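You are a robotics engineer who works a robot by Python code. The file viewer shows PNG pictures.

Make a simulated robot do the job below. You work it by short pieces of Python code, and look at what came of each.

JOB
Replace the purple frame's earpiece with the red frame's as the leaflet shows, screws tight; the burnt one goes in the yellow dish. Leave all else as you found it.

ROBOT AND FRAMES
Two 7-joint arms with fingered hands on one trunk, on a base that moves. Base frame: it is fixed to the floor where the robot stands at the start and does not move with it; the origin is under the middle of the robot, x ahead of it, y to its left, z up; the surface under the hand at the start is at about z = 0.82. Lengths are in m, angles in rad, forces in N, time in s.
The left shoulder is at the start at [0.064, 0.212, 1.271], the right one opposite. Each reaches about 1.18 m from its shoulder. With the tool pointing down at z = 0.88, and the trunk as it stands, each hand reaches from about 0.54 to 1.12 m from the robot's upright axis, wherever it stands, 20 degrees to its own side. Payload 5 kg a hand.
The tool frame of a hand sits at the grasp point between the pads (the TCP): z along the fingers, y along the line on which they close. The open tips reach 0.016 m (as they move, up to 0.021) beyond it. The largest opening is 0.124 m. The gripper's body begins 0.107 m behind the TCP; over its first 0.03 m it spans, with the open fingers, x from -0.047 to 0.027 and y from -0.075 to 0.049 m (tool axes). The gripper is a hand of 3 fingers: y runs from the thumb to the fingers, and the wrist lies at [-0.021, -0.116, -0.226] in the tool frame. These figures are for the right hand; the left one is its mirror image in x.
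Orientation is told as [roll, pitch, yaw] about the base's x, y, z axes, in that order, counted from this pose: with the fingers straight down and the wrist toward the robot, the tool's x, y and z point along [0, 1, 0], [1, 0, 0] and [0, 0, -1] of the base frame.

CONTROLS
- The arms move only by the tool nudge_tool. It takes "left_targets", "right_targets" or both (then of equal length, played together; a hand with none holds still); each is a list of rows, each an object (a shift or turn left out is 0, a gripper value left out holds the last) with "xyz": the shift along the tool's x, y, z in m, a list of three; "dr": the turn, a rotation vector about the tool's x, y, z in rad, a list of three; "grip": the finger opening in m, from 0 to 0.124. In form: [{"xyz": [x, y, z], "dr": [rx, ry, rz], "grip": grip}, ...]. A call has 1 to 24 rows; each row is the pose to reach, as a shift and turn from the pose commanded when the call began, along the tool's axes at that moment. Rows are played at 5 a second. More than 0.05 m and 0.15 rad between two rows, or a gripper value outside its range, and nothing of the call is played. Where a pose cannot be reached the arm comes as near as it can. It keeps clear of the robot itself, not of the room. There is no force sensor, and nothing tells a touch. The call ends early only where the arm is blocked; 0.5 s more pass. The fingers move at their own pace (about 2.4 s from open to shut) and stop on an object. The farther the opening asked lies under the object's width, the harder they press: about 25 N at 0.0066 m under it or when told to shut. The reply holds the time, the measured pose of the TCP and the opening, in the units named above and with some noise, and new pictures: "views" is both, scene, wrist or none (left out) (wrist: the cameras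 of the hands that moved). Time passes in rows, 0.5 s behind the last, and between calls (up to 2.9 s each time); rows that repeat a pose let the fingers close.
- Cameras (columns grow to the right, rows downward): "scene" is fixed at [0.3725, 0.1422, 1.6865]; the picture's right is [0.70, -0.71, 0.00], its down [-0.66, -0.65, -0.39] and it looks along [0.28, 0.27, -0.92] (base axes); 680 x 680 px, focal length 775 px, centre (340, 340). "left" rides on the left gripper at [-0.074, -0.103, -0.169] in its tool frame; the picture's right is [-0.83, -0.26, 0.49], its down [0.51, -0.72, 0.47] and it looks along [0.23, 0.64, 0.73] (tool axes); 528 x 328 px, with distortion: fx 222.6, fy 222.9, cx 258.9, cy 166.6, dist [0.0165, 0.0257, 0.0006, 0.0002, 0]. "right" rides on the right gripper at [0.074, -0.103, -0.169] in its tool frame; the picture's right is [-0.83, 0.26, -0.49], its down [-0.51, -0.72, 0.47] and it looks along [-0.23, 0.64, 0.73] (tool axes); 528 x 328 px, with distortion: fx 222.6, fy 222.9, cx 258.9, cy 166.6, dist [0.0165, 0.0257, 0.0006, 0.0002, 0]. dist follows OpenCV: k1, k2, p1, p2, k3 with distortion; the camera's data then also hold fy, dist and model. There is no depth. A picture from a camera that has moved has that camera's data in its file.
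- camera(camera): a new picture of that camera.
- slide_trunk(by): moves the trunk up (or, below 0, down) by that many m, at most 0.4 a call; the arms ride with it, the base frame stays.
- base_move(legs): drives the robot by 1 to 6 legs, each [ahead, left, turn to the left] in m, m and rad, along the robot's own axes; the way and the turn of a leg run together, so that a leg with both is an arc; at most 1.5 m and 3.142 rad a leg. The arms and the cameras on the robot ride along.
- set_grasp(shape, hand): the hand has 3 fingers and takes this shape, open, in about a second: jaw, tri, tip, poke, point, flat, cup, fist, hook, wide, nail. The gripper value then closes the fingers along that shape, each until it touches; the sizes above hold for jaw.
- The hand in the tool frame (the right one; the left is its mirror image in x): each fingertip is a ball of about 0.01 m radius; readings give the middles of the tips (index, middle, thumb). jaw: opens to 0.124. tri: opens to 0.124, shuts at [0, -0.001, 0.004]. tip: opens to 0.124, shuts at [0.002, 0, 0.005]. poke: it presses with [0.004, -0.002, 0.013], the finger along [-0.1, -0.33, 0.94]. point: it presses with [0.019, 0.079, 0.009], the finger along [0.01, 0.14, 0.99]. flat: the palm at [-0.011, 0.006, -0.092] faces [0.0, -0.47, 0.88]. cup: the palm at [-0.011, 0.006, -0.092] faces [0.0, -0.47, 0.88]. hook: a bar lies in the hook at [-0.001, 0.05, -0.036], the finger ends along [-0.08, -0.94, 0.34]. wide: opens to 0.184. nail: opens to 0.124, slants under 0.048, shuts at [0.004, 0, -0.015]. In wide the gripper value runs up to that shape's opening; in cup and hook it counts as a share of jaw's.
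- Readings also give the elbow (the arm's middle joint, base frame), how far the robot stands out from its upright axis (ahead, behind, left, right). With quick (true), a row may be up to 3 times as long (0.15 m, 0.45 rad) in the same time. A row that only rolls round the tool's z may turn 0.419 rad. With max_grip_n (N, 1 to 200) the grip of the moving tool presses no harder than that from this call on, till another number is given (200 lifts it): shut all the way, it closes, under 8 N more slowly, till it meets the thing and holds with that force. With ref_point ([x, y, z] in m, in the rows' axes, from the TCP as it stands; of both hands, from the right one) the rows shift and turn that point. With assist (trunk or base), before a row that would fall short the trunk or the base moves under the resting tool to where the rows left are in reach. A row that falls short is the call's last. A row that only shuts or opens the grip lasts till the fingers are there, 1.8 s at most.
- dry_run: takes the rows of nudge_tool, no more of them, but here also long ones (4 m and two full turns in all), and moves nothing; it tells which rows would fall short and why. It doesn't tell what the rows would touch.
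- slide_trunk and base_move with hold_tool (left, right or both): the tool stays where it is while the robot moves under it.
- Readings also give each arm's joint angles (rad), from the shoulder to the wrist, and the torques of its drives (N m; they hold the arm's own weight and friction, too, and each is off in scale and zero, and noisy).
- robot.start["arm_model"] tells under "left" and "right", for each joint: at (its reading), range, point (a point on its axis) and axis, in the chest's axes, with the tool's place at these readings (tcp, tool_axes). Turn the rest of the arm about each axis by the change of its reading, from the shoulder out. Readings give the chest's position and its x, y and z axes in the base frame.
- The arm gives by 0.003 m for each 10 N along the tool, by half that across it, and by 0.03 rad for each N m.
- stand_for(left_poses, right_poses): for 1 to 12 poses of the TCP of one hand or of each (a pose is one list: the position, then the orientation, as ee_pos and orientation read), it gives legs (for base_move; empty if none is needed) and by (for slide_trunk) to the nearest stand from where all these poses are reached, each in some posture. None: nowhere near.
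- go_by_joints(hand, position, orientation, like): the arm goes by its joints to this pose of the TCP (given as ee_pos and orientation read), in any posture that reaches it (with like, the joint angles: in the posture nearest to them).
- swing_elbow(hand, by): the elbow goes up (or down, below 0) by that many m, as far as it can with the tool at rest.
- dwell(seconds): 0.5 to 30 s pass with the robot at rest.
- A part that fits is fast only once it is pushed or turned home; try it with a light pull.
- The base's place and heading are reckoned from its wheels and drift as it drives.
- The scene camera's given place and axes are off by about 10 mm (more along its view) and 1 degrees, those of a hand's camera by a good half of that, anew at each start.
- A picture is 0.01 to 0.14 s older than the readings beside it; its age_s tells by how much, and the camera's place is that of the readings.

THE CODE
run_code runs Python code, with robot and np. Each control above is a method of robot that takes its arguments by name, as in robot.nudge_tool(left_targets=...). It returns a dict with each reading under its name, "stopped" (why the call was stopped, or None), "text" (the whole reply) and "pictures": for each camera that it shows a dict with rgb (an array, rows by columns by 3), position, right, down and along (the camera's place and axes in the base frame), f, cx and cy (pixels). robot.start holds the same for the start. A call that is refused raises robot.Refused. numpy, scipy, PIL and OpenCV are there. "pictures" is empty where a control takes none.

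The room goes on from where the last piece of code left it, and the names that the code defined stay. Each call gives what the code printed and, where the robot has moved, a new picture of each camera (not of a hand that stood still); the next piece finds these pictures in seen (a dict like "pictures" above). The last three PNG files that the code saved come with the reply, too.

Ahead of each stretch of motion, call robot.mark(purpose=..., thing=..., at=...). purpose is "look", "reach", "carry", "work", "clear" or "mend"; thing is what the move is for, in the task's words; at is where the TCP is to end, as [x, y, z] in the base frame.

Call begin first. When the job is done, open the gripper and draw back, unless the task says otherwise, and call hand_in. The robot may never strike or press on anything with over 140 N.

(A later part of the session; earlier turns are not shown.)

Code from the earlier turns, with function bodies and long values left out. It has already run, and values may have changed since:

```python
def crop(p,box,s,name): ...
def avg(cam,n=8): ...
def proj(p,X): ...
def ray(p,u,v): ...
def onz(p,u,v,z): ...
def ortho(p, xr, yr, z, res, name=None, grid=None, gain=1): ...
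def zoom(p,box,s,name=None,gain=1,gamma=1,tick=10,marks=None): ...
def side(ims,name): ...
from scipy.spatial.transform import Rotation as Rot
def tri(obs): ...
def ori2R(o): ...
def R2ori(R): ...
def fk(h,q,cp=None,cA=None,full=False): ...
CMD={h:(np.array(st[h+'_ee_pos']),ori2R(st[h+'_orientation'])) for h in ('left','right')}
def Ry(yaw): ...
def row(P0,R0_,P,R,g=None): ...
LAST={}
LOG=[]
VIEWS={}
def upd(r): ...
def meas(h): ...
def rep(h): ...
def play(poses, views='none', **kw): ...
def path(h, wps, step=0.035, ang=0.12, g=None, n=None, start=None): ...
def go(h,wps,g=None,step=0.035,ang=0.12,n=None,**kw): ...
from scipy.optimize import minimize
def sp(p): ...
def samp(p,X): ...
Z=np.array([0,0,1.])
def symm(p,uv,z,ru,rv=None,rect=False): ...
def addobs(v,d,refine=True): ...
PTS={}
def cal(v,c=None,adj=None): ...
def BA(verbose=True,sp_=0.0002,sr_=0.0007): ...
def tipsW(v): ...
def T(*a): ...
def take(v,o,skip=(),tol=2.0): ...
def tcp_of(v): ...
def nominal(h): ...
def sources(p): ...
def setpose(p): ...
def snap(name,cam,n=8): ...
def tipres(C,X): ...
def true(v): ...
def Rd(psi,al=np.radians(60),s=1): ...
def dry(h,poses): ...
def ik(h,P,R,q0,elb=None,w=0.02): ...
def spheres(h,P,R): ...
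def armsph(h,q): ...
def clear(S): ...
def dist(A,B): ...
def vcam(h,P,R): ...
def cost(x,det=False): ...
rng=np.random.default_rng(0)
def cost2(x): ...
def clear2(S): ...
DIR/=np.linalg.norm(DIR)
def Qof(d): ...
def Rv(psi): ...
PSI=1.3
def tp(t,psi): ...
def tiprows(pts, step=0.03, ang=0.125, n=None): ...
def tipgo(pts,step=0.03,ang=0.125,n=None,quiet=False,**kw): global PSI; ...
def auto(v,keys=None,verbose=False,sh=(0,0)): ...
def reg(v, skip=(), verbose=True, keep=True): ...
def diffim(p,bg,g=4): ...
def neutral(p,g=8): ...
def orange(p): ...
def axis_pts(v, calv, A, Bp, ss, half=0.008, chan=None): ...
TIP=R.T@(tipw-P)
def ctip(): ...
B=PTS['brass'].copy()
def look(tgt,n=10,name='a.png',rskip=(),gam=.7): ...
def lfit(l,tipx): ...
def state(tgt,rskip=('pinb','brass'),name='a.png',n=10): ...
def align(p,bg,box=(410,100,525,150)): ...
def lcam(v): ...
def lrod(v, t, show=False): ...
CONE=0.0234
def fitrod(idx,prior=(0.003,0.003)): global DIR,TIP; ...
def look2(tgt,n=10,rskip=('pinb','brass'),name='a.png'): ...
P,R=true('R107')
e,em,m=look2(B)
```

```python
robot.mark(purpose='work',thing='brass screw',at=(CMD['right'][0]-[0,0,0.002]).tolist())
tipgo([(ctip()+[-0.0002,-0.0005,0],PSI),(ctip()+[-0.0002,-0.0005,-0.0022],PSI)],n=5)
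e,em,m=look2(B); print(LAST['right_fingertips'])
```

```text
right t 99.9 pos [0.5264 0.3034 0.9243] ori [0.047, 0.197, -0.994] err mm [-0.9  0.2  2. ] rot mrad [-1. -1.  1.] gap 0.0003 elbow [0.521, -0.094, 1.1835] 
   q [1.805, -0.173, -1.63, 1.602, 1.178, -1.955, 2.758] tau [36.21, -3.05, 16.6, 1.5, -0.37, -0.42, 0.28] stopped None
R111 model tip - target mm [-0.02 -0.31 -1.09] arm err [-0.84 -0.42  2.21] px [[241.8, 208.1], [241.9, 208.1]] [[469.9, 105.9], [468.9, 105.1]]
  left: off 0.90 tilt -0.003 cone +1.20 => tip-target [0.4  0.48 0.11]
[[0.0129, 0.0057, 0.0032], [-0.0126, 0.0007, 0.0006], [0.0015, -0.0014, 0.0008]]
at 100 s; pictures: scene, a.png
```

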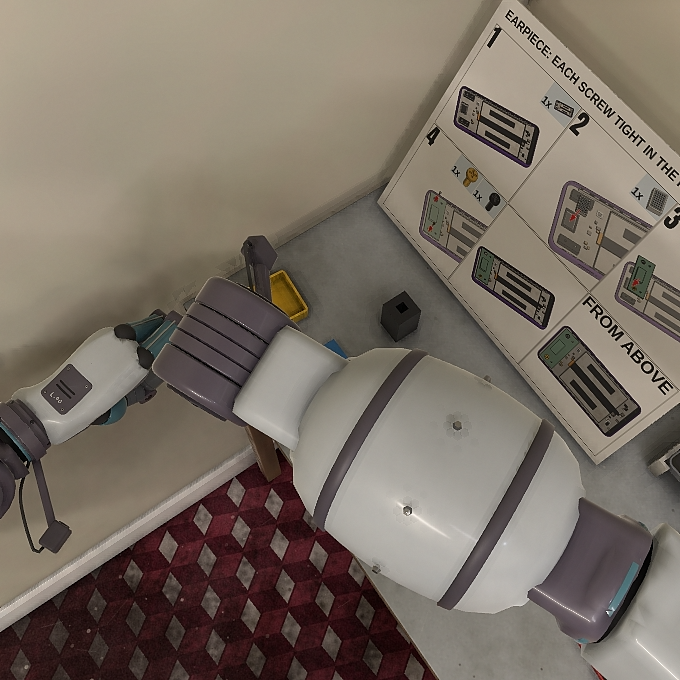

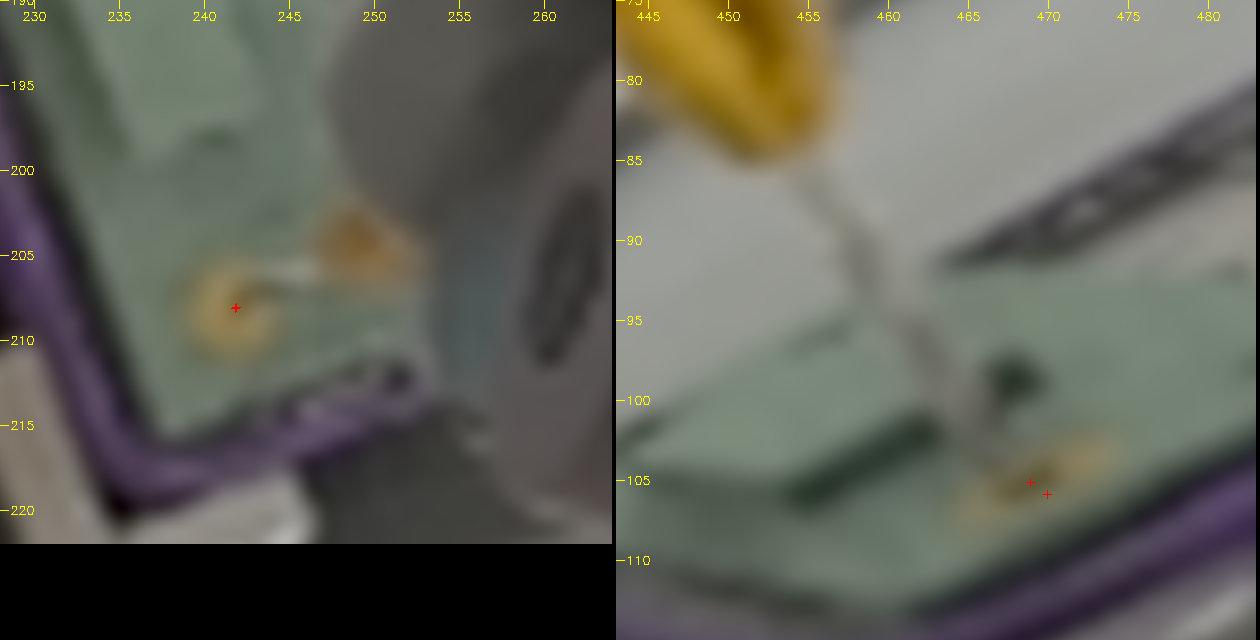

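```python
robot.mark(purpose='work',thing='brass screw',at=tp(ctip(),-0.2)[0].tolist())
tipgo([(ctip()+[0.0002,0.0003,0],-0.2)],ang=0.08)
e,em,m=look2(B); print(LAST['right_fingertips'])
```

```text
right t 102.8 pos [0.5219 0.2969 0.9233] ori [0.046, 0.2, -0.196] err mm [-0.4  1.7  1. ] rot mrad [-0.  1. -1.] gap 0.0003 elbow [0.5346, -0.1564, 1.1921] 
   q [1.836, -0.044, -1.66, 1.789, 0.981, -1.693, 2.042] tau [38.15, -2.22, 19.26, 1.58, -0.79, 0.01, 0.36] stopped None
R112 model tip - target mm [ 0.38  0.76 -1.96] arm err [-0.65  0.35  1.34] px [[241.8, 208.1], [242.8, 208.3]] [[468.6, 107.4], [468.7, 105.1]]
  left: off -0.51 tilt 0.012 cone +2.60 => tip-target [0.14 0.31 0.64]
[[0.0129, 0.0057, 0.0032], [-0.0126, 0.0007, 0.0006], [0.0015, -0.0014, 0.0008]]
at 103 s; pictures: scene, right, a.png
```

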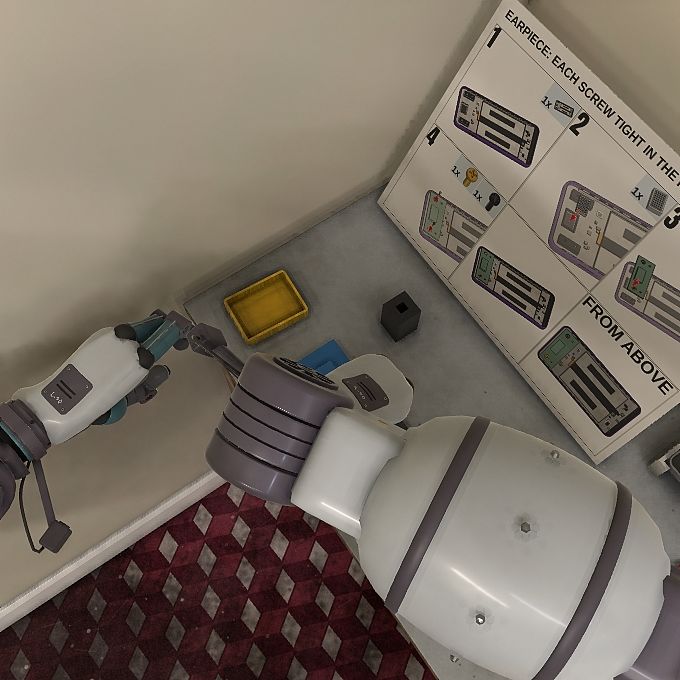

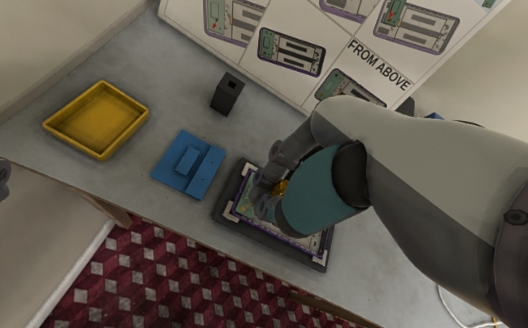

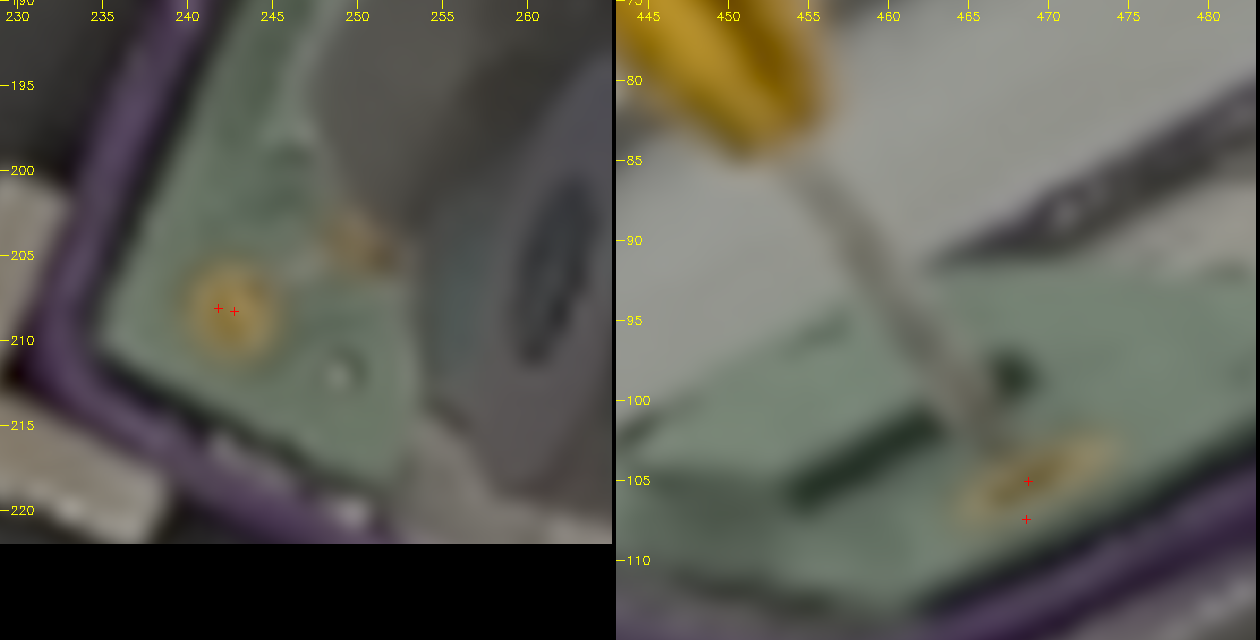

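```python
side([zoom(VIEWS[v],(262,174,292,200),11,gamma=.6,tick=5) for v in('R109','R110','R111','R112')],'a.png')
side([zoom(VIEWS[v],(405,25,465,92),5.5,gamma=.9,tick=10) for v in('L109','L110','L111','L112')],'b.png')
side([zoom(VIEWS[v],(458,96,480,112),15,gamma=.8,tick=5) for v in('L7','L110','L111','L112')],'c.png')
```

```text
at 103 s; pictures: a.png, b.png, c.png
```

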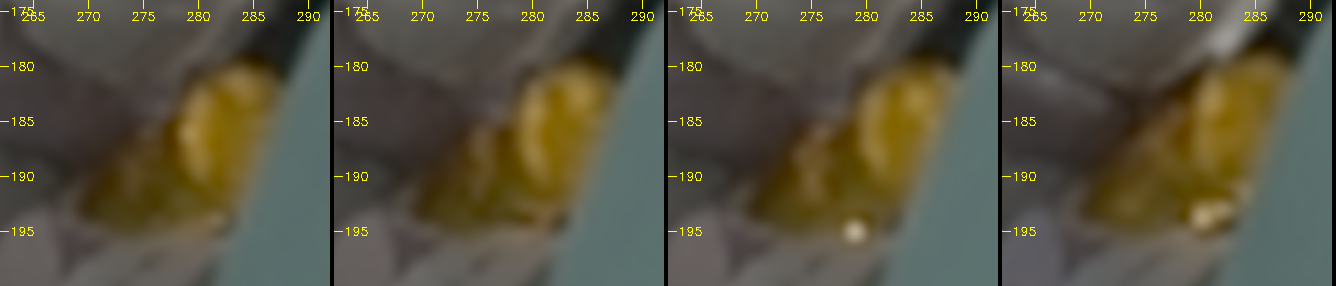

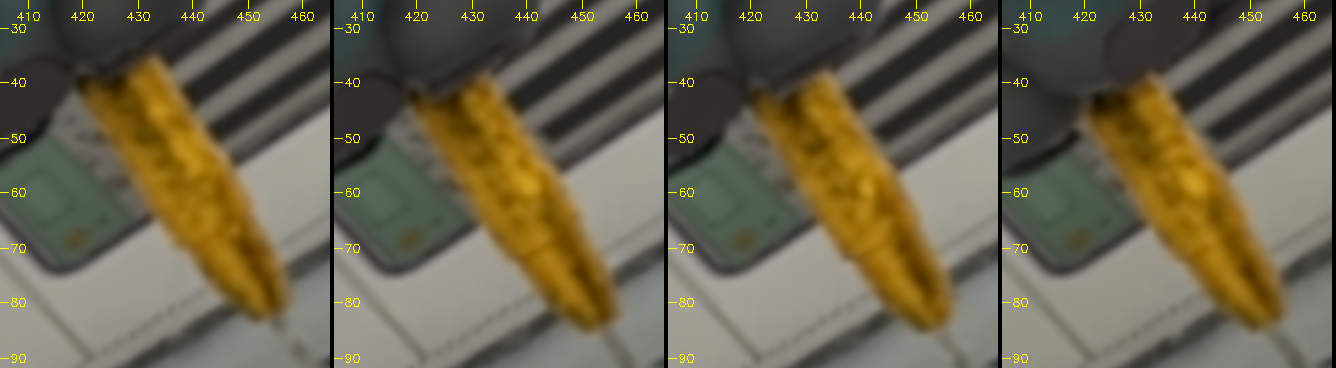

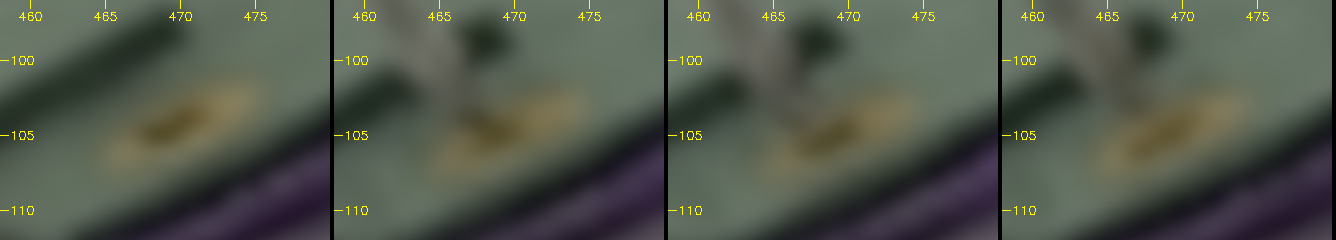

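```python
tipgo([(ctip()+[0,0,-0.0005],1.7)],ang=0.1)
e,em,m=look2(B); print(LAST['right_fingertips'])
side([zoom(VIEWS[v],(458,96,480,112),15,gamma=.8,tick=5) for v in('L7','L111','L112','L113')],'c.png')
```

```text
right t 107.8 pos [0.5368 0.2834 0.9221] ori [0.048, 0.2, 1.71] err mm [-0.1  2.6  0.3] rot mrad [-1.  1.  5.] gap 0.0003 elbow [0.5383, -0.2231, 1.2069] 
   q [1.869, 0.098, -1.656, 1.649, 1.552, -1.049, -0.161] tau [40.34, -1.48, 20.6, 0.96, 0.62, 1.0, 0.29] stopped None
R113 model tip - target mm [ 0.77  0.31 -3.82] arm err [-0.25 -0.11 -0.02] px [[241.8, 208.1], [242.2, 207.5]] [[470.0, 108.7], [468.8, 105.0]]
  left: off 2.21 tilt -0.016 cone +2.70 => tip-target [ 1.79  2.26 -1.12]
[[0.0129, 0.0057, 0.0032], [-0.0126, 0.0007, 0.0006], [0.0009, -0.001, 0.0011]]
at 108 s; pictures: scene, right, a.png, c.png
```

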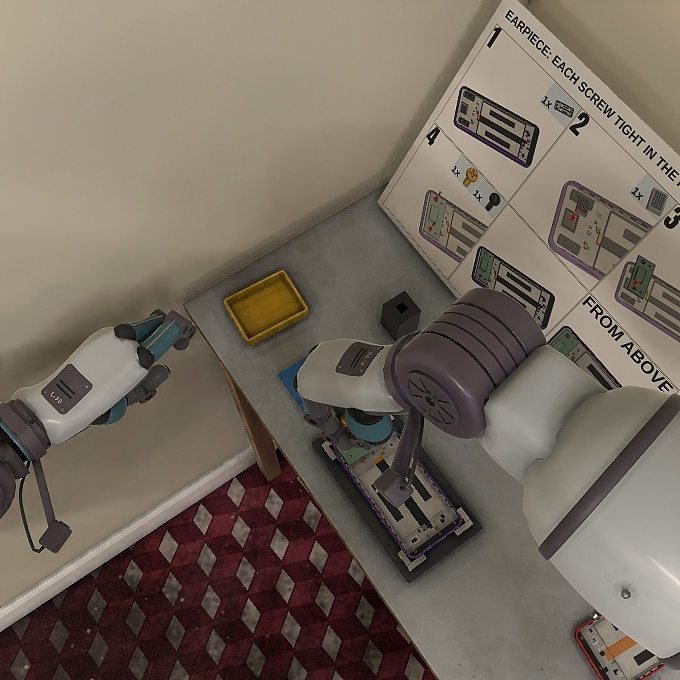

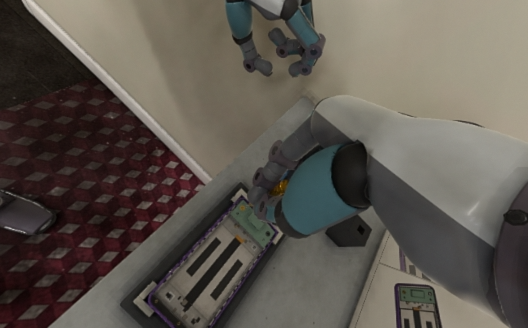

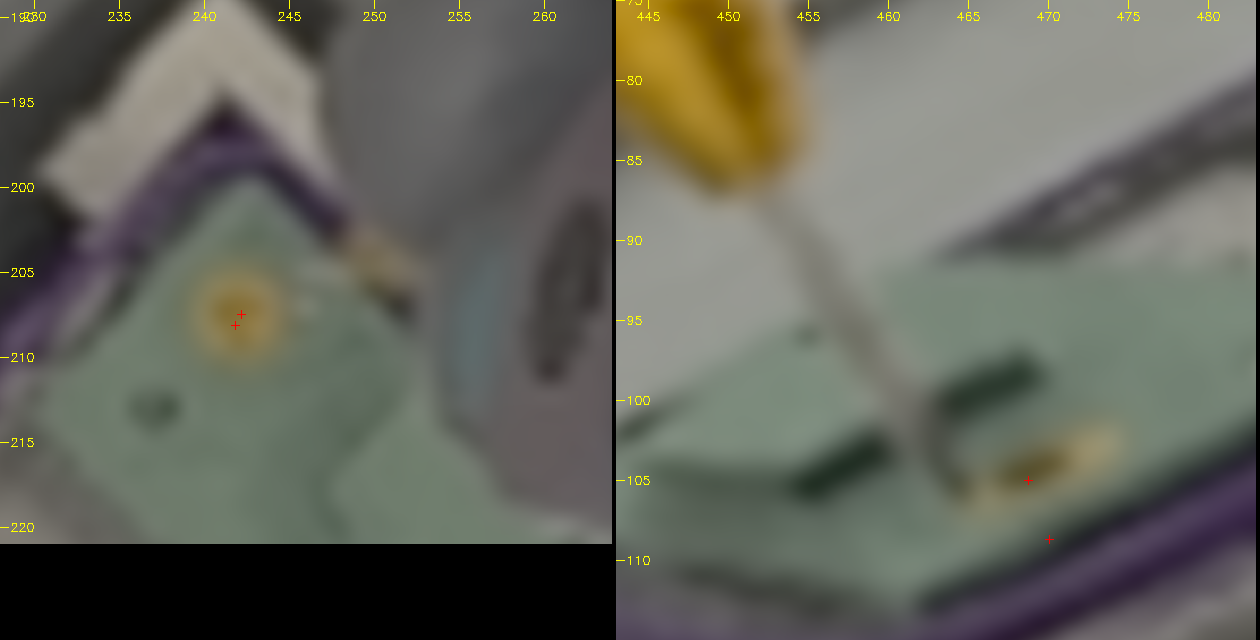

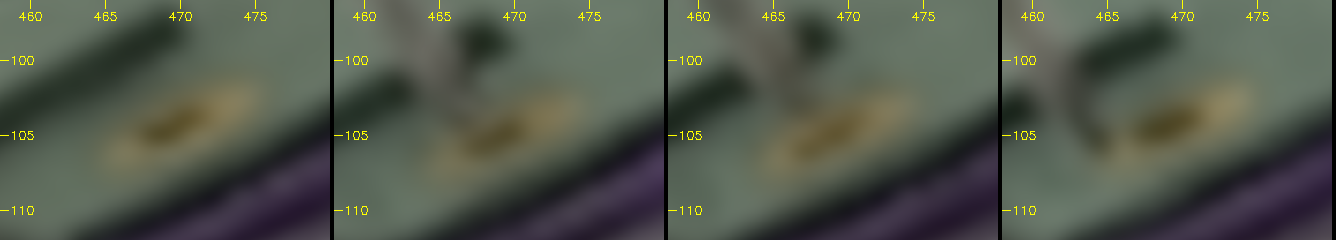

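```python
robot.mark(purpose='mend',thing='brass screw',at=(CMD['right'][0]+[0,0,0.008]).tolist())
tipgo([(ctip()+[0,0,0.008],PSI)],n=3)
e,em,m=look2(B,rskip=())
SW=[]
for k,ps in (('brass',(-1.1,3.8)),('black',(-1.1,3.8))):
    qq=np.array(LAST['right_joint angles'])
    for p in np.linspace(*ps,14):
        Pp,Rp,_=tp(PTS[k],p); SW.append(spheres('right',Pp,Rp)); SW.append([np.r_[PTS[k]+[0,0,z],0.006] for z in(0.01,0.03,0.05)])
for l in LOG[-12:]: SW.append(armsph('right',np.array(l['right_joint angles'])))
SW=np.vstack(SW)
TG=np.array([PTS[k]+[0,0,dz] for k in('brass','black') for dz in(0,0.035)])
OBST=np.array([[0.693,0.358,0.855,0.032]])
def cost3(x,det=False):
    P=x[:3]; R=ori2R(x[3:]); S=spheres('left',P,R); q=vcam('left',P,R); uv=proj(q,TG)
    w,t,l=clear(S); d=dist(S,SW); v=TG[::2]-q['position']; dd=np.linalg.norm(v,axis=1); el=np.degrees(np.arcsin(-v[:,2]/dd)); st_=dist(S,OBST)
    pen=sum(max(0,a-b) for a,b in((0.035,w),(0.015,t),(0.04,l),(0.02,d),(0.025,st_)))*20
    pen+=(np.maximum(0,12-uv[:,1])+np.maximum(0,uv[:,0]-505)+np.minimum(np.maximum(0,300-uv[:,0]),np.maximum(0,uv[:,1]-80))+np.maximum(0,20-uv[:,0])+np.maximum(0,uv[:,1]-310)).sum()*0.002
    pen+=10*(((TG-q['position'])@q['along'])<0.02).sum()+0.004*max(0,24-el.min())
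    W=S[6,:3]; pen+=2*max(0,W[0]-0.48)
    if det: return dict(wall=w,tab=t,leaf=l,sweep=d,stand=st_,dist=dd,el=el,cam=q['position'],uv=uv.round())
    return dd.mean()+pen+0.015*np.linalg.norm(Rot.from_matrix(R@CMD['left'][1].T).as_rotvec())
res=[]; qL=np.array(LAST['left_joint angles'])
for i in range(16):
    x0=np.r_[rng.uniform([0.55,0.4,0.86],[0.68,0.48,0.95]),rng.uniform([-0.5,-1.4,-0.5],[0.8,-0.5,0.5])]
    s=minimize(cost3,x0,method='Powell',options=dict(maxfev=1200,xtol=1e-3,ftol=1e-4)); s=minimize(cost3,s.x,method='Nelder-Mead',options=dict(maxfev=1200)); res.append((s.fun,s.x))
res.sort(key=lambda a:a[0])
for f,x in res[:6]:
    q,e_=ik('left',x[:3],ori2R(x[3:]),qL); c=cost3(x,True); S=armsph('left',q)
    print(round(f,3),x,{k:np.round(v,3).tolist() for k,v in c.items()},'\n   ik',q,round(e_,4),np.round(clear(S),3),round(dist(S,SW),3),fk('left',q,full=True)[2][3])
```

```text
right t 108.7 pos [0.5376 0.2818 0.9299] ori [0.048, 0.198, 1.705] err mm [0.7 1.  0.1] rot mrad [1. 2. 0.] gap 0.0003 elbow [0.5426, -0.2219, 1.2101] 
   q [1.876, 0.096, -1.646, 1.651, 1.559, -1.059, -0.155] tau [40.72, -0.81, 19.78, 1.84, 0.74, 1.18, 0.33] stopped None
R114 model tip - target mm [0.93 1.27 4.71] arm err [-0.09  0.86  0.51] px [[241.8, 208.1], [239.6, 209.1]] [[463.6, 101.7], [468.9, 104.9]]
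  left: off 1.37 tilt -0.008 cone +2.10 => tip-target [1.56 2.49 6.81]
0.196 [ 0.5012  0.4514  0.863   0.3322 -0.547   0.2973] {'wall': 0.098, 'tab': 0.015, 'leaf': 0.253, 'sweep': 0.02, 'stand': 0.146, 'dist': [0.167, 0.209], 'el': [31.03, 24.331], 'cam': [0.391, 0.29, 0.927], 'uv': [[479.0, 96.0], [436.0, 47.0], [473.0, 54.0], [438.0, 12.0]]} 
   ik [ 0.1993 -0.2881  0.5411  2.4135 -0.031  -0.8366 -0.4001] 0.0004 [0.098 0.015 0.253] 0.02 [-0.0103  0.0927  0.8126]
0.197 [ 0.489   0.4503  0.8746  0.3603 -0.6129  0.3749] {'wall': 0.1, 'tab': 0.028, 'leaf': 0.271, 'sweep': 0.02, 'stand': 0.162, 'dist': [0.166, 0.208], 'el': [30.501, 23.999], 'cam': [0.391, 0.277, 0.926], 'uv': [[502.0, 103.0], [451.0, 54.0], [505.0, 54.0], [464.0, 12.0]]} 
   ik [ 0.2032 -0.4014  0.5493  2.434  -0.1316 -0.7167 -0.4001] 0.0005 [0.1   0.028 0.271] 0.02 [-0.0051  0.0412  0.8282]
0.201 [ 0.5213  0.4354  0.8947  0.0443 -0.8539  0.4291] {'wall': 0.11, 'tab': 0.015, 'leaf': 0.253, 'sweep': 0.023, 'stand': 0.139, 'dist': [0.173, 0.215], 'el': [30.326, 24.0], 'cam': [0.384, 0.286, 0.929], 'uv': [[505.0, 218.0], [462.0, 159.0], [503.0, 176.0], [469.0, 130.0]]} 
   ik [ 0.1469 -0.3298  0.5851  2.3766  0.3756 -0.5125 -0.4831] 0.0003 [0.11  0.015 0.253] 0.023 [-0.0337  0.0747  0.8221]
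0.214 [ 0.4626  0.4343  0.8932  0.426  -0.6507  0.4288] {'wall': 0.12, 'tab': 0.055, 'leaf': 0.301, 'sweep': 0.02, 'stand': 0.186, 'dist': [0.183, 0.222], 'el': [29.625, 24.002], 'cam': [0.381, 0.25, 0.931], 'uv': [[490.0, 113.0], [441.0, 74.0], [505.0, 63.0], [462.0, 28.0]]} 
   ik [ 0.0974 -0.4014  0.4118  2.4879 -0.4608 -0.6662 -0.1327] 0.0008 [0.12  0.055 0.301] 0.02 [-0.0488  0.0372  0.8389]
0.215 [ 0.5209  0.4625  0.8897  0.5421 -0.6126  0.0023] {'wall': 0.089, 'tab': 0.018, 'leaf': 0.248, 'sweep': 0.02, 'stand': 0.143, 'dist': [0.174, 0.217], 'el': [27.212, 21.426], 'cam': [0.381, 0.315, 0.92], 'uv': [[503.0, 64.0], [442.0, 26.0], [474.0, 41.0], [427.0, 11.0]]} 
   ik [ 0.1344 -0.1259  0.5108  2.396   0.1381 -0.7284 -0.5338] 0.0004 [0.089 0.018 0.248] 0.02 [-0.0431  0.1682  0.8059]
0.227 [ 0.4663  0.4433  0.9038  0.5707 -0.5656  0.214 ] {'wall': 0.114, 'tab': 0.061, 'leaf': 0.3, 'sweep': 0.023, 'stand': 0.182, 'dist': [0.196, 0.237], 'el': [29.458, 23.998], 'cam': [0.365, 0.268, 0.937], 'uv': [[479.0, 78.0], [428.0, 48.0], [474.0, 38.0], [431.0, 12.0]]} 
   ik [ 0.157  -0.4014  0.4989  2.5133 -0.1809 -0.7427 -0.5378] 0.0052 [0.114 0.06  0.299] 0.022 [-0.0244  0.0397  0.8322]
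at 109 s; pictures: scene, right, a.png
```

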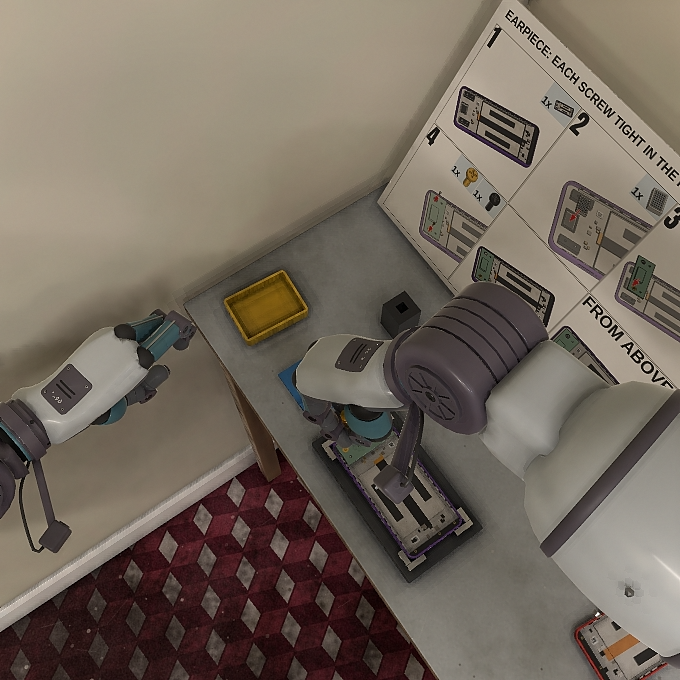

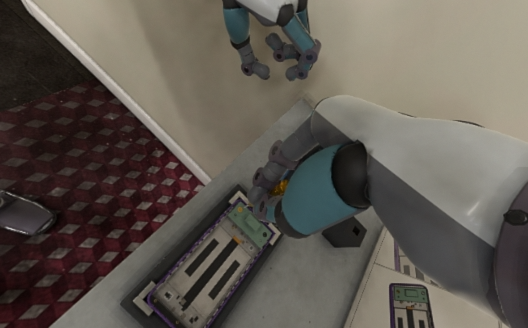

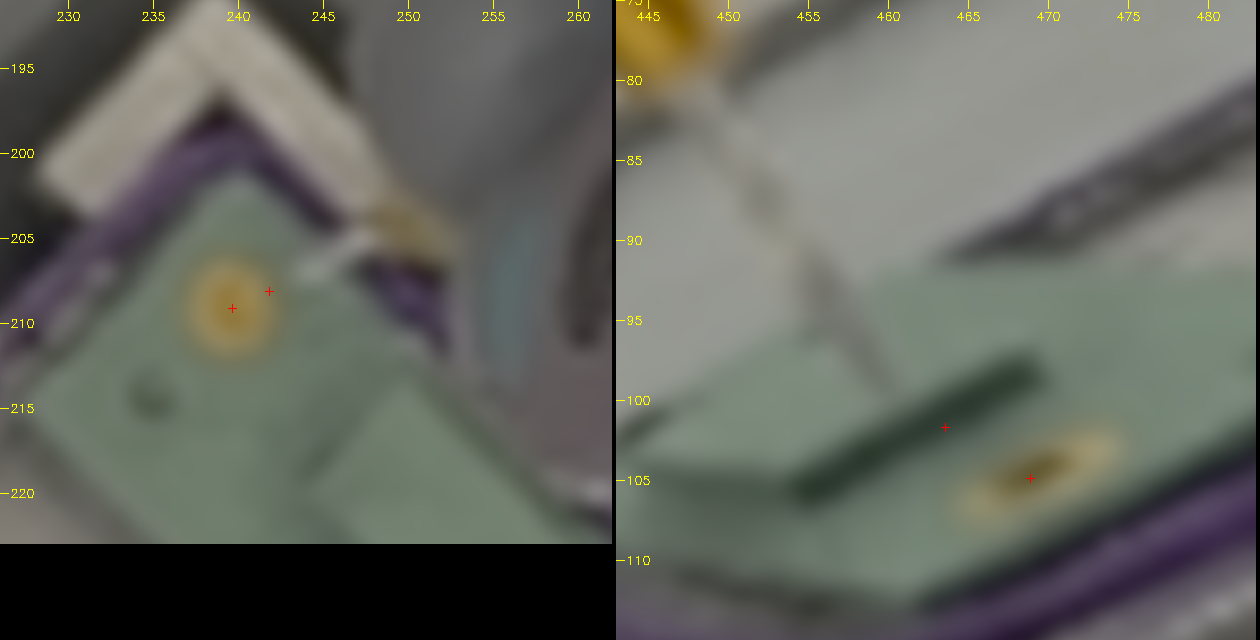

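```python
TG=np.array([PTS[k]+[0,0,dz] for k in('brass','black') for dz in(0,0.030)])
def frompix(campos,uv,roll):
    # left pose that puts the brass screw at pixel uv from this camera place
    m,A=nominal('left'); a=np.array([(uv[0]-259)/222.6,(uv[1]-166.6)/222.6,1]); a=A@a/np.linalg.norm(a); b=PTS['brass']-campos; b/=np.linalg.norm(b)
    R=Rot.from_rotvec(b*roll).as_matrix()@Rot.align_vectors([b],[a])[0].as_matrix(); return np.r_[campos-R@m,R2ori(R)]
res=[]
for i in range(40):
    c=[]
    for j in range(150):
        x=frompix(rng.uniform([0.4,0.2,0.88],[0.47,0.4,0.93]),rng.uniform([400,20],[500,200]),rng.uniform(-np.pi,np.pi)); c.append((cost3(x),x))
    x0=min(c,key=lambda a:a[0])[1]
    s=minimize(cost3,x0,method='Nelder-Mead',options=dict(maxfev=900,initial_simplex=x0+np.vstack([np.zeros(6),np.diag([.01]*3+[.1]*3)]))); res.append((s.fun,s.x))
res.sort(key=lambda a:a[0])
for f,x in res[:10]:
    q,e_=ik('left',x[:3],ori2R(x[3:]),qL); c=cost3(x,True); S=armsph('left',q)
    print(round(f,3),x,{k:np.round(v,3).tolist() for k,v in c.items()},'\n   ik',q,round(e_,4),np.round(clear(S),3),round(dist(S,SW),3),fk('left',q,full=True)[2][3])
```

```text
0.139 [ 0.4638  0.3834  0.7862 -0.1288 -0.4881  1.4309] {'wall': 0.152, 'tab': 0.015, 'leaf': 0.239, 'sweep': 0.021, 'stand': 0.18, 'dist': [0.107, 0.129], 'el': [29.776, 24.518], 'cam': [0.489, 0.211, 0.894], 'uv': [[372.0, 156.0], [351.0, 90.0], [505.0, 100.0], [504.0, 12.0]]} 
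   ik [ 0.1594 -0.4014  0.1836  2.2266 -1.2583 -1.1478  1.117 ] 0.0008 [0.152 0.015 0.239] 0.021 [-0.0186  0.03    0.835 ]
0.14 [ 0.47    0.3818  0.7761 -0.1803 -0.4279  1.3964] {'wall': 0.148, 'tab': 0.015, 'leaf': 0.24, 'sweep': 0.025, 'stand': 0.176, 'dist': [0.108, 0.133], 'el': [30.716, 24.686], 'cam': [0.482, 0.216, 0.896], 'uv': [[371.0, 150.0], [356.0, 83.0], [495.0, 99.0], [503.0, 12.0]]} 
   ik [ 0.148  -0.4014  0.2147  2.2437 -1.1301 -1.0957  1.0802] 0.0009 [0.148 0.015 0.24 ] 0.025 [-0.0239  0.031   0.8356]
0.141 [ 0.4577  0.3778  0.7892 -0.1134 -0.5084  1.4788] {'wall': 0.16, 'tab': 0.015, 'leaf': 0.233, 'sweep': 0.02, 'stand': 0.184, 'dist': [0.11, 0.129], 'el': [28.4, 24.004], 'cam': [0.494, 0.205, 0.893], 'uv': [[370.0, 154.0], [347.0, 90.0], [505.0, 99.0], [500.0, 12.0]]} 
   ik [ 0.1592 -0.3735  0.1356  2.2122 -1.3241 -1.2367  1.1702] 0.0008 [0.16  0.015 0.233] 0.02 [-0.0196  0.0408  0.8309]
0.141 [ 0.4666  0.3871  0.7858 -0.1379 -0.4839  1.3787] {'wall': 0.147, 'tab': 0.018, 'leaf': 0.247, 'sweep': 0.024, 'stand': 0.178, 'dist': [0.109, 0.133], 'el': [29.793, 24.043], 'cam': [0.482, 0.214, 0.895], 'uv': [[379.0, 154.0], [359.0, 87.0], [505.0, 98.0], [505.0, 12.0]]} 
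   ik [ 0.1462 -0.4014  0.2043  2.2436 -1.1974 -1.0885  1.0722] 0.0009 [0.147 0.018 0.247] 0.024 [-0.0246  0.0306  0.8359]
0.142 [ 0.4651  0.3733  0.7735 -0.1648 -0.3724  1.4318] {'wall': 0.154, 'tab': 0.015, 'leaf': 0.242, 'sweep': 0.022, 'stand': 0.18, 'dist': [0.11, 0.132], 'el': [33.638, 27.467], 'cam': [0.486, 0.214, 0.902], 'uv': [[368.0, 150.0], [353.0, 85.0], [493.0, 99.0], [505.0, 12.0]]} 
   ik [ 0.1638 -0.4014  0.2023  2.2496 -1.1159 -1.1817  1.0725] 0.0008 [0.154 0.015 0.242] 0.022 [-0.0169  0.0306  0.8344]
0.145 [ 0.4552  0.3713  0.7879 -0.1588 -0.505   1.5429] {'wall': 0.168, 'tab': 0.015, 'leaf': 0.232, 'sweep': 0.023, 'stand': 0.189, 'dist': [0.114, 0.132], 'el': [28.008, 24.0], 'cam': [0.494, 0.2, 0.895], 'uv': [[370.0, 155.0], [351.0, 92.0], [505.0, 107.0], [504.0, 23.0]]} 
   ik [ 0.1569 -0.4014  0.134   2.2041  1.7785  1.2375 -1.9028] 0.0005 [0.168 0.015 0.232] 0.023 [-0.0193  0.0283  0.8358]
0.145 [ 0.4687  0.3976  0.7977 -0.0605 -0.5151  1.2334] {'wall': 0.139, 'tab': 0.016, 'leaf': 0.255, 'sweep': 0.02, 'stand': 0.172, 'dist': [0.113, 0.14], 'el': [30.319, 24.002], 'cam': [0.471, 0.218, 0.898], 'uv': [[394.0, 153.0], [370.0, 90.0], [505.0, 90.0], [495.0, 12.0]]} 
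   ik [ 0.1408 -0.4014  0.2354  2.2771 -1.1267 -1.0067  0.908 ] 0.0009 [0.139 0.016 0.255] 0.02 [-0.0273  0.0316  0.836 ]
0.172 [ 0.4649  0.4166  0.8277  0.1046 -0.5475  0.8914] {'wall': 0.127, 'tab': 0.016, 'leaf': 0.273, 'sweep': 0.02, 'stand': 0.171, 'dist': [0.139, 0.175], 'el': [30.592, 24.0], 'cam': [0.43, 0.233, 0.912], 'uv': [[440.0, 133.0], [412.0, 80.0], [505.0, 68.0], [483.0, 12.0]]} 
   ik [ 0.1182 -0.4014  0.3244  2.3776 -0.8287 -0.8487  0.4583] 0.0009 [0.127 0.016 0.273] 0.02 [-0.0383  0.0345  0.8374]
0.172 [ 0.4417  0.1929  0.888   2.7458  1.1261 -1.8863] {'wall': 0.078, 'tab': 0.015, 'leaf': 0.255, 'sweep': 0.021, 'stand': 0.135, 'dist': [0.114, 0.139], 'el': [29.933, 24.004], 'cam': [0.507, 0.387, 0.898], 'uv': [[343.0, 59.0], [372.0, 120.0], [463.0, 14.0], [505.0, 75.0]]} 
   ik [ 0.0866  0.9235 -0.0916  2.0063  2.185  -1.1486  1.708 ] 0.0004 [-0.009  0.015  0.255] 0.021 [0.0008 0.5905 0.9852]
0.172 [ 0.462   0.4122  0.8224  0.0874 -0.4427  0.9256] {'wall': 0.125, 'tab': 0.018, 'leaf': 0.272, 'sweep': 0.02, 'stand': 0.17, 'dist': [0.14, 0.174], 'el': [36.692, 28.885], 'cam': [0.436, 0.236, 0.925], 'uv': [[438.0, 138.0], [415.0, 87.0], [505.0, 71.0], [491.0, 12.0]]} 
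   ik [ 0.1638 -0.4014  0.34    2.3919 -0.7628 -0.9829  0.3925] 0.0007 [0.125 0.018 0.272] 0.02 [-0.0187  0.0349  0.833 ]
at 109 s; pictures: none, as the robot has not moved
```

```python
fitrod([114],prior=(0.002,0.002))
HOLE=np.array([0.6927,0.3572,0.874])
a=T(('S12',(402.4,307.6)),('R17',(237.3,210.9)),('R14',(205.6,193.2))); print(a)
HOLE=np.r_[a[:2],0.874]
P,R=true('R114'); ERR=P+R@TIP-ctip(); print(ERR)
seq=[(np.array([0.56,0.305,0.872]),1.62),(np.array([0.65,0.345,0.892]),1.35),(HOLE+[0,0,0.008],1.2)]
robot.mark(purpose='mend',thing='screwdriver',at=tp(HOLE-[0,0,0.049],1.2)[0].tolist())
tipgo(seq)
snap('R115','right'); reg('R115'); snap('L115','left'); P,R=true('R115'); t=P+R@TIP; print((t-HOLE)*1e3)
side([zoom(VIEWS['R115'],(220,190,260,225),16,gamma=.7,marks=proj(cal('R115'),np.array([t,HOLE])),tick=5),zoom(VIEWS['L115'],(315,85,365,135),11,gamma=.9,marks=proj(lcam('L115')[0],np.array([t,HOLE])))],'a.png')
```

```text
tip shift [-0.78  1.11] up 2.10 tilt [ 0.005 -0.007] TIP [-0.0039  0.0297  0.0779] DIR [-0.0502  0.204   0.9777] res [-0.01]
[0.6927 0.3567 0.8721] [[-0.4, -0.1], [0.1, 0.5], [0.1, -0.2]]
[0.6927 0.3567 0.8721]
[-0.0001  0.0009  0.0005]
right t 111.0 pos [0.6872 0.3462 0.9638] ori [0.055, 0.205, 1.205] err mm [-0.9  1.8 -0.6] rot mrad [ 2.  3. -1.] gap 0.0003 elbow [0.5374, -0.1412, 1.2368] 
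   q [1.936, -0.072, -1.628, 1.213, 1.543, -1.059, 0.103] tau [46.28, -0.31, 18.42, 0.31, 0.29, 0.98, 0.23] stopped None
R115 ['brass', 'black', 'pinb', 'pink', 'hole1', 'hole2', 'sp1', 'sp2', 'sp4', 'sp5', 'sp6'] rms 0.10 [ 0.8 -0.  -0.3  0.1 -0.2  7.4]
[-0.7199  1.6495  7.8481]
at 111 s; pictures: scene, right, a.png
```

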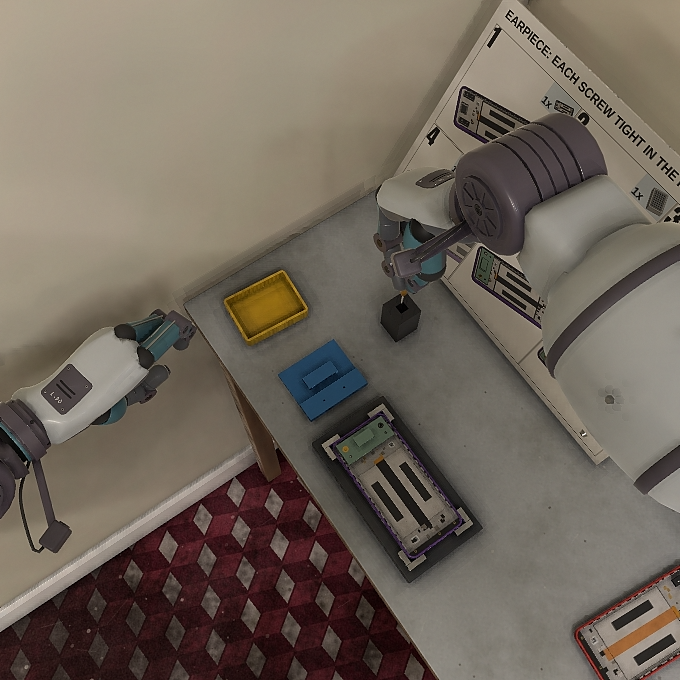

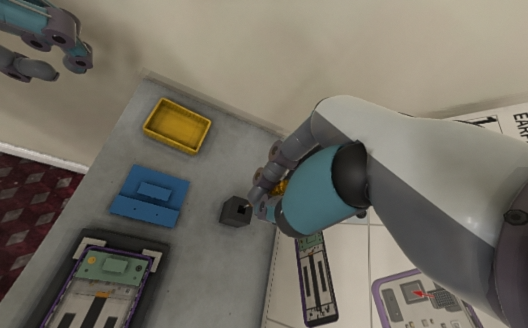

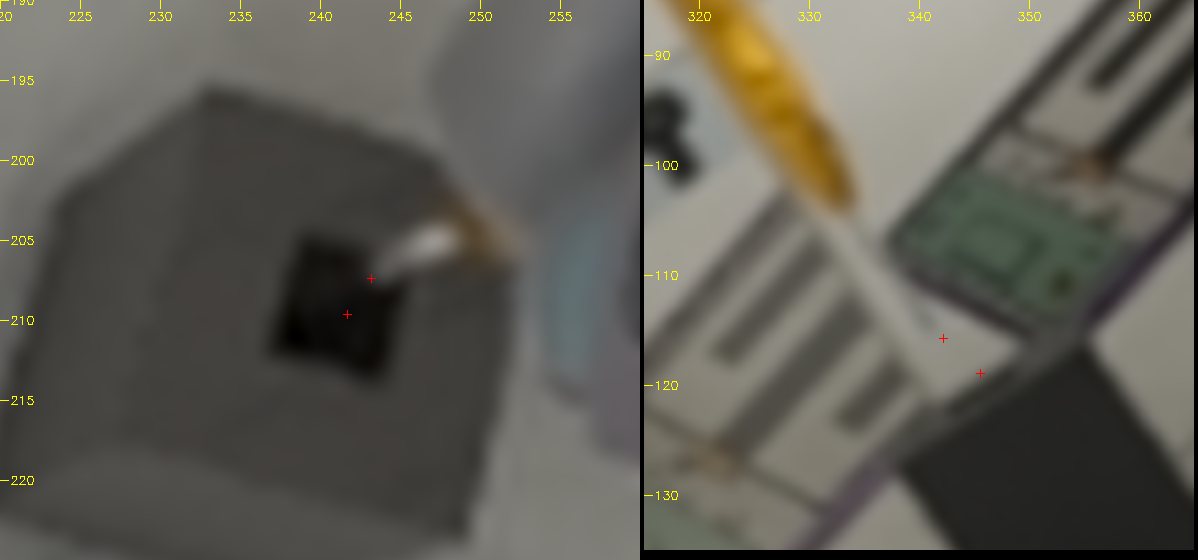

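```python
c=ctip()+[0.0005,-0.0014,0]
tipgo([(np.r_[c[:2],0.870],1.2),(np.r_[c[:2],0.8255],1.2)],step=0.008); print(LAST['right_fingertips'])
snap('R116','right'); reg('R116'); snap('L116','left'); P,R=true('R116'); t=P+R@TIP; print((t-HOLE)*1e3,t,P+R@(TIP-0.113*DIR))
X=np.array([P+R@(TIP-0.113*DIR),HOLE])
side([zoom(VIEWS['R116'],(225,170,295,230),9,gamma=.7,marks=proj(cal('R116'),X),tick=5),zoom(VIEWS['L116'],(305,70,375,140),8,gamma=.8,marks=proj(lcam('L116')[0],X))],'a.png')
```

```text
right t 113.3 pos [0.6875 0.3427 0.9076] ori [0.055, 0.205, 1.206] err mm [-1.1 -0.3 -0.3] rot mrad [ 2.  3. -0.] gap 0.0003 elbow [0.5337, -0.1387, 1.196] 
   q [1.845, -0.073, -1.621, 1.189, 1.463, -1.035, 0.086] tau [45.22, -2.54, 16.82, 0.93, 0.45, 1.13, 0.26] stopped None
[[0.0129, 0.0057, 0.0032], [-0.0126, 0.0007, 0.0006], [0.0009, -0.0012, 0.0001]]
R116 ['brass', 'black', 'pinb', 'pink', 'hole1', 'hole2', 'sp1', 'sp4', 'sp6'] rms 0.05 [ 0.6 -0.1  0.1 -0.1 -0.1  0.8]
[ -0.0189  -0.4339 -47.6871] [0.6927 0.3562 0.8263] [0.693  0.356  0.9393]
at 113 s; pictures: scene, right, a.png
```

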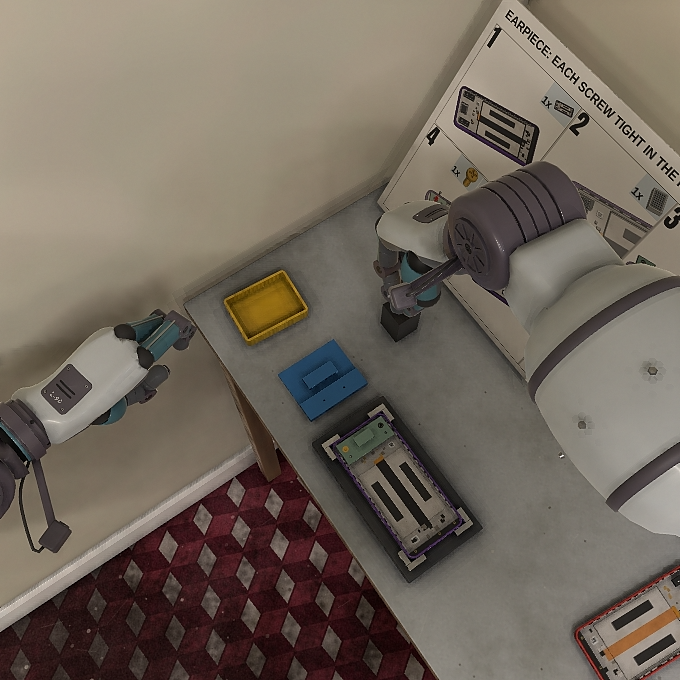

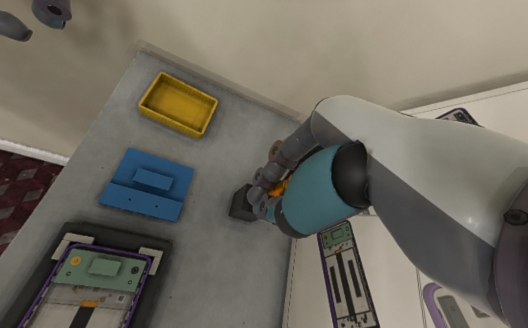

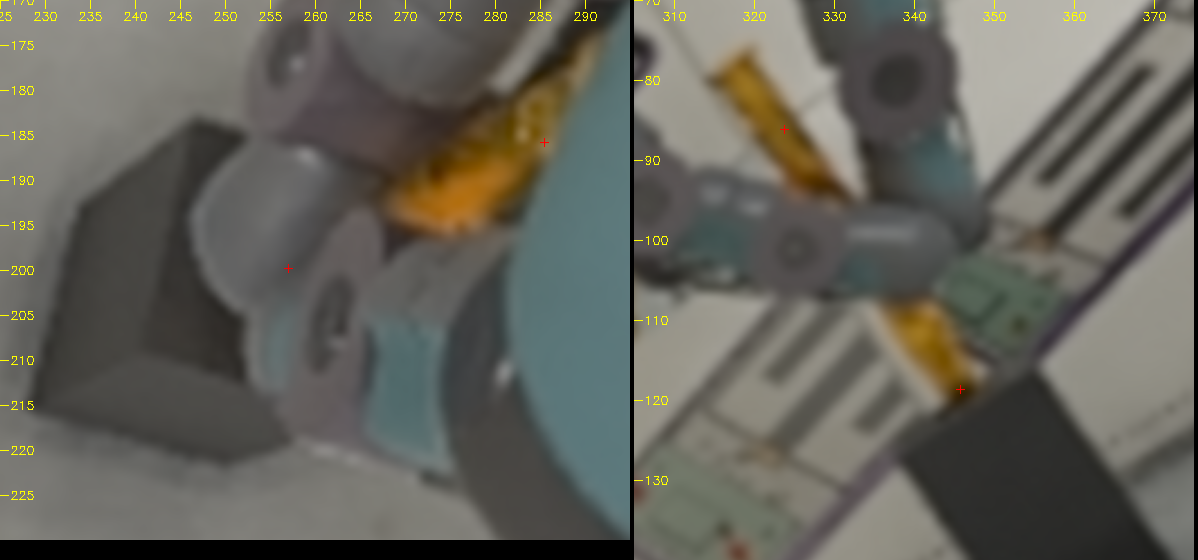

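```python
P,R=CMD['right']
play({'right':[(P,R,0.05)]}); rep('right'); print(LAST['right_fingertips'])
snap('R117','right'); reg('R117'); snap('L117','left'); snap('S117','scene')
X=np.array([PTS['drvtop'],HOLE])
side([zoom(VIEWS['R117'],(225,160,305,230),8,gamma=.7,marks=proj(cal('R117'),X),tick=5),zoom(VIEWS['L117'],(305,70,375,140),8,gamma=.8,marks=proj(lcam('L117')[0],X))],'a.png')
```

```text
right t 115.2 pos [0.6878 0.3448 0.9065] ori [0.055, 0.205, 1.205] err mm [-0.8  1.8 -1.4] rot mrad [ 2.  3. -1.] gap 0.0525 elbow [0.5346, -0.1398, 1.1949] 
   q [1.843, -0.075, -1.623, 1.187, 1.461, -1.035, 0.084] tau [46.36, -2.56, 18.99, 1.06, 0.45, 1.11, 0.31] stopped None
[[0.012, 0.0348, 0.0054], [-0.0133, 0.035, 0.0051], [0.0, -0.0357, 0.0036]]
R117 ['brass', 'black', 'pinb', 'pink', 'hole1', 'hole2', 'sp1', 'sp4', 'sp5', 'sp6'] rms 0.07 [ 0.8 -0.5  0.8 -0.1  0.   0.3]
at 115 s; pictures: scene, right, a.png
```

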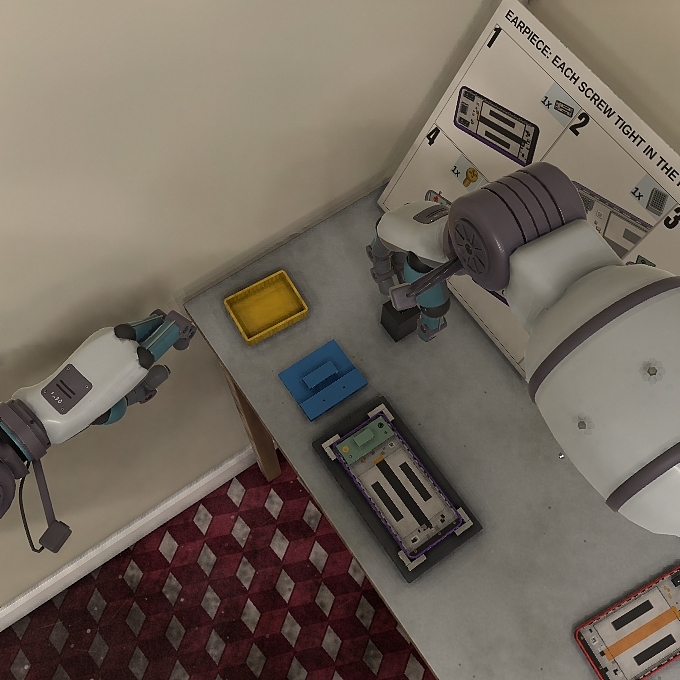

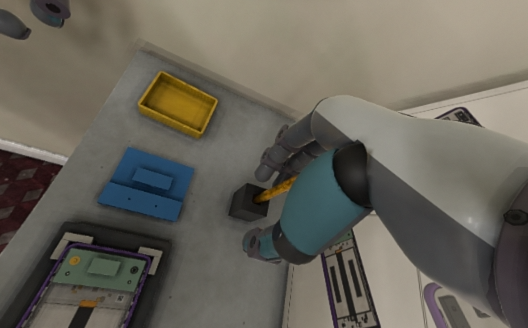

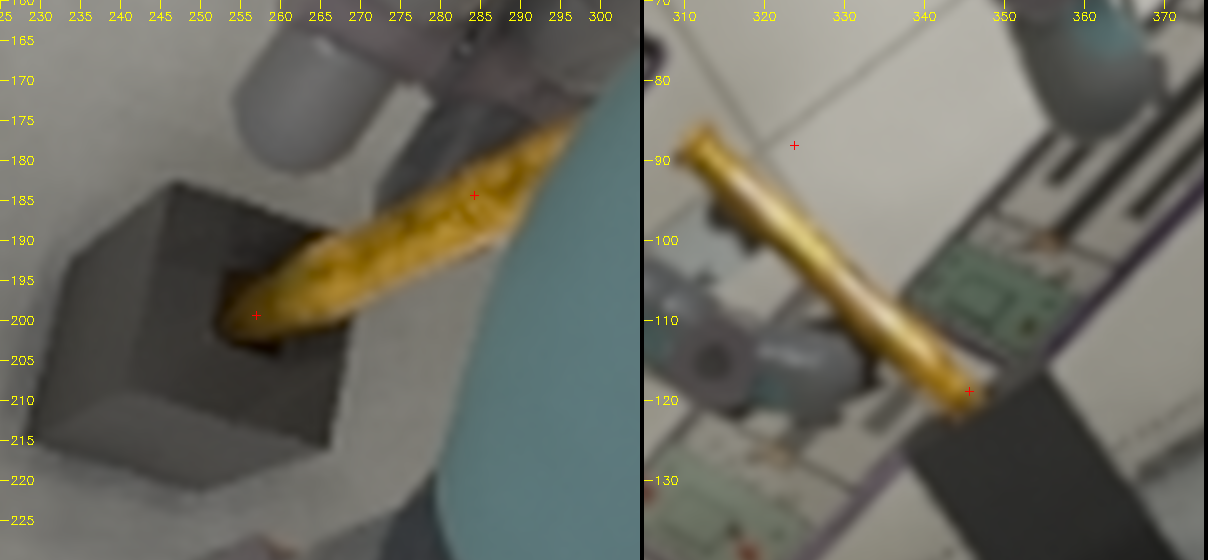

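```python
ql=lcam('L117')[0]; qr=cal('R117')
def plane(q,a,b):
    n=np.cross(ray(q,*a),ray(q,*b)); n/=np.linalg.norm(n); return n,n@q['position']
n1,d1=plane(ql,(311.6,88.2),(344.3,119.4)); n2,d2=plane(qr,(257.5,198.3),(290,182.3))
dd=np.cross(n1,n2); dd/=np.linalg.norm(dd); dd*=-np.sign(dd[2])
def atz(z): return np.linalg.solve(np.array([n1,n2,Z]),[d1,d2,z])
print(dd,np.degrees(np.arccos(-dd[2])),atz(0.874),atz(0.95),np.degrees(np.arccos(abs(n1@n2))))
rc=ray(ql,311.6,88.2); capw=ql['position']+rc*(d2-n2@ql['position'])/(n2@rc); print(capw,capw+0.113*dd)
zoom(VIEWS['S117'],(370,240,450,330),9,'a.png',gamma=.6,marks=proj(cal('S117'),np.array([capw,atz(0.874),atz(0.91)])))
```

```text
[-0.2738 -0.1437 -0.951 ] 18.012545323745996 [0.6943 0.3586 0.874 ] [0.7162 0.3701 0.95  ] 38.90752770348274
[0.7163 0.3701 0.9505] [0.6854 0.3539 0.843 ]
at 115 s; pictures: a.png
```

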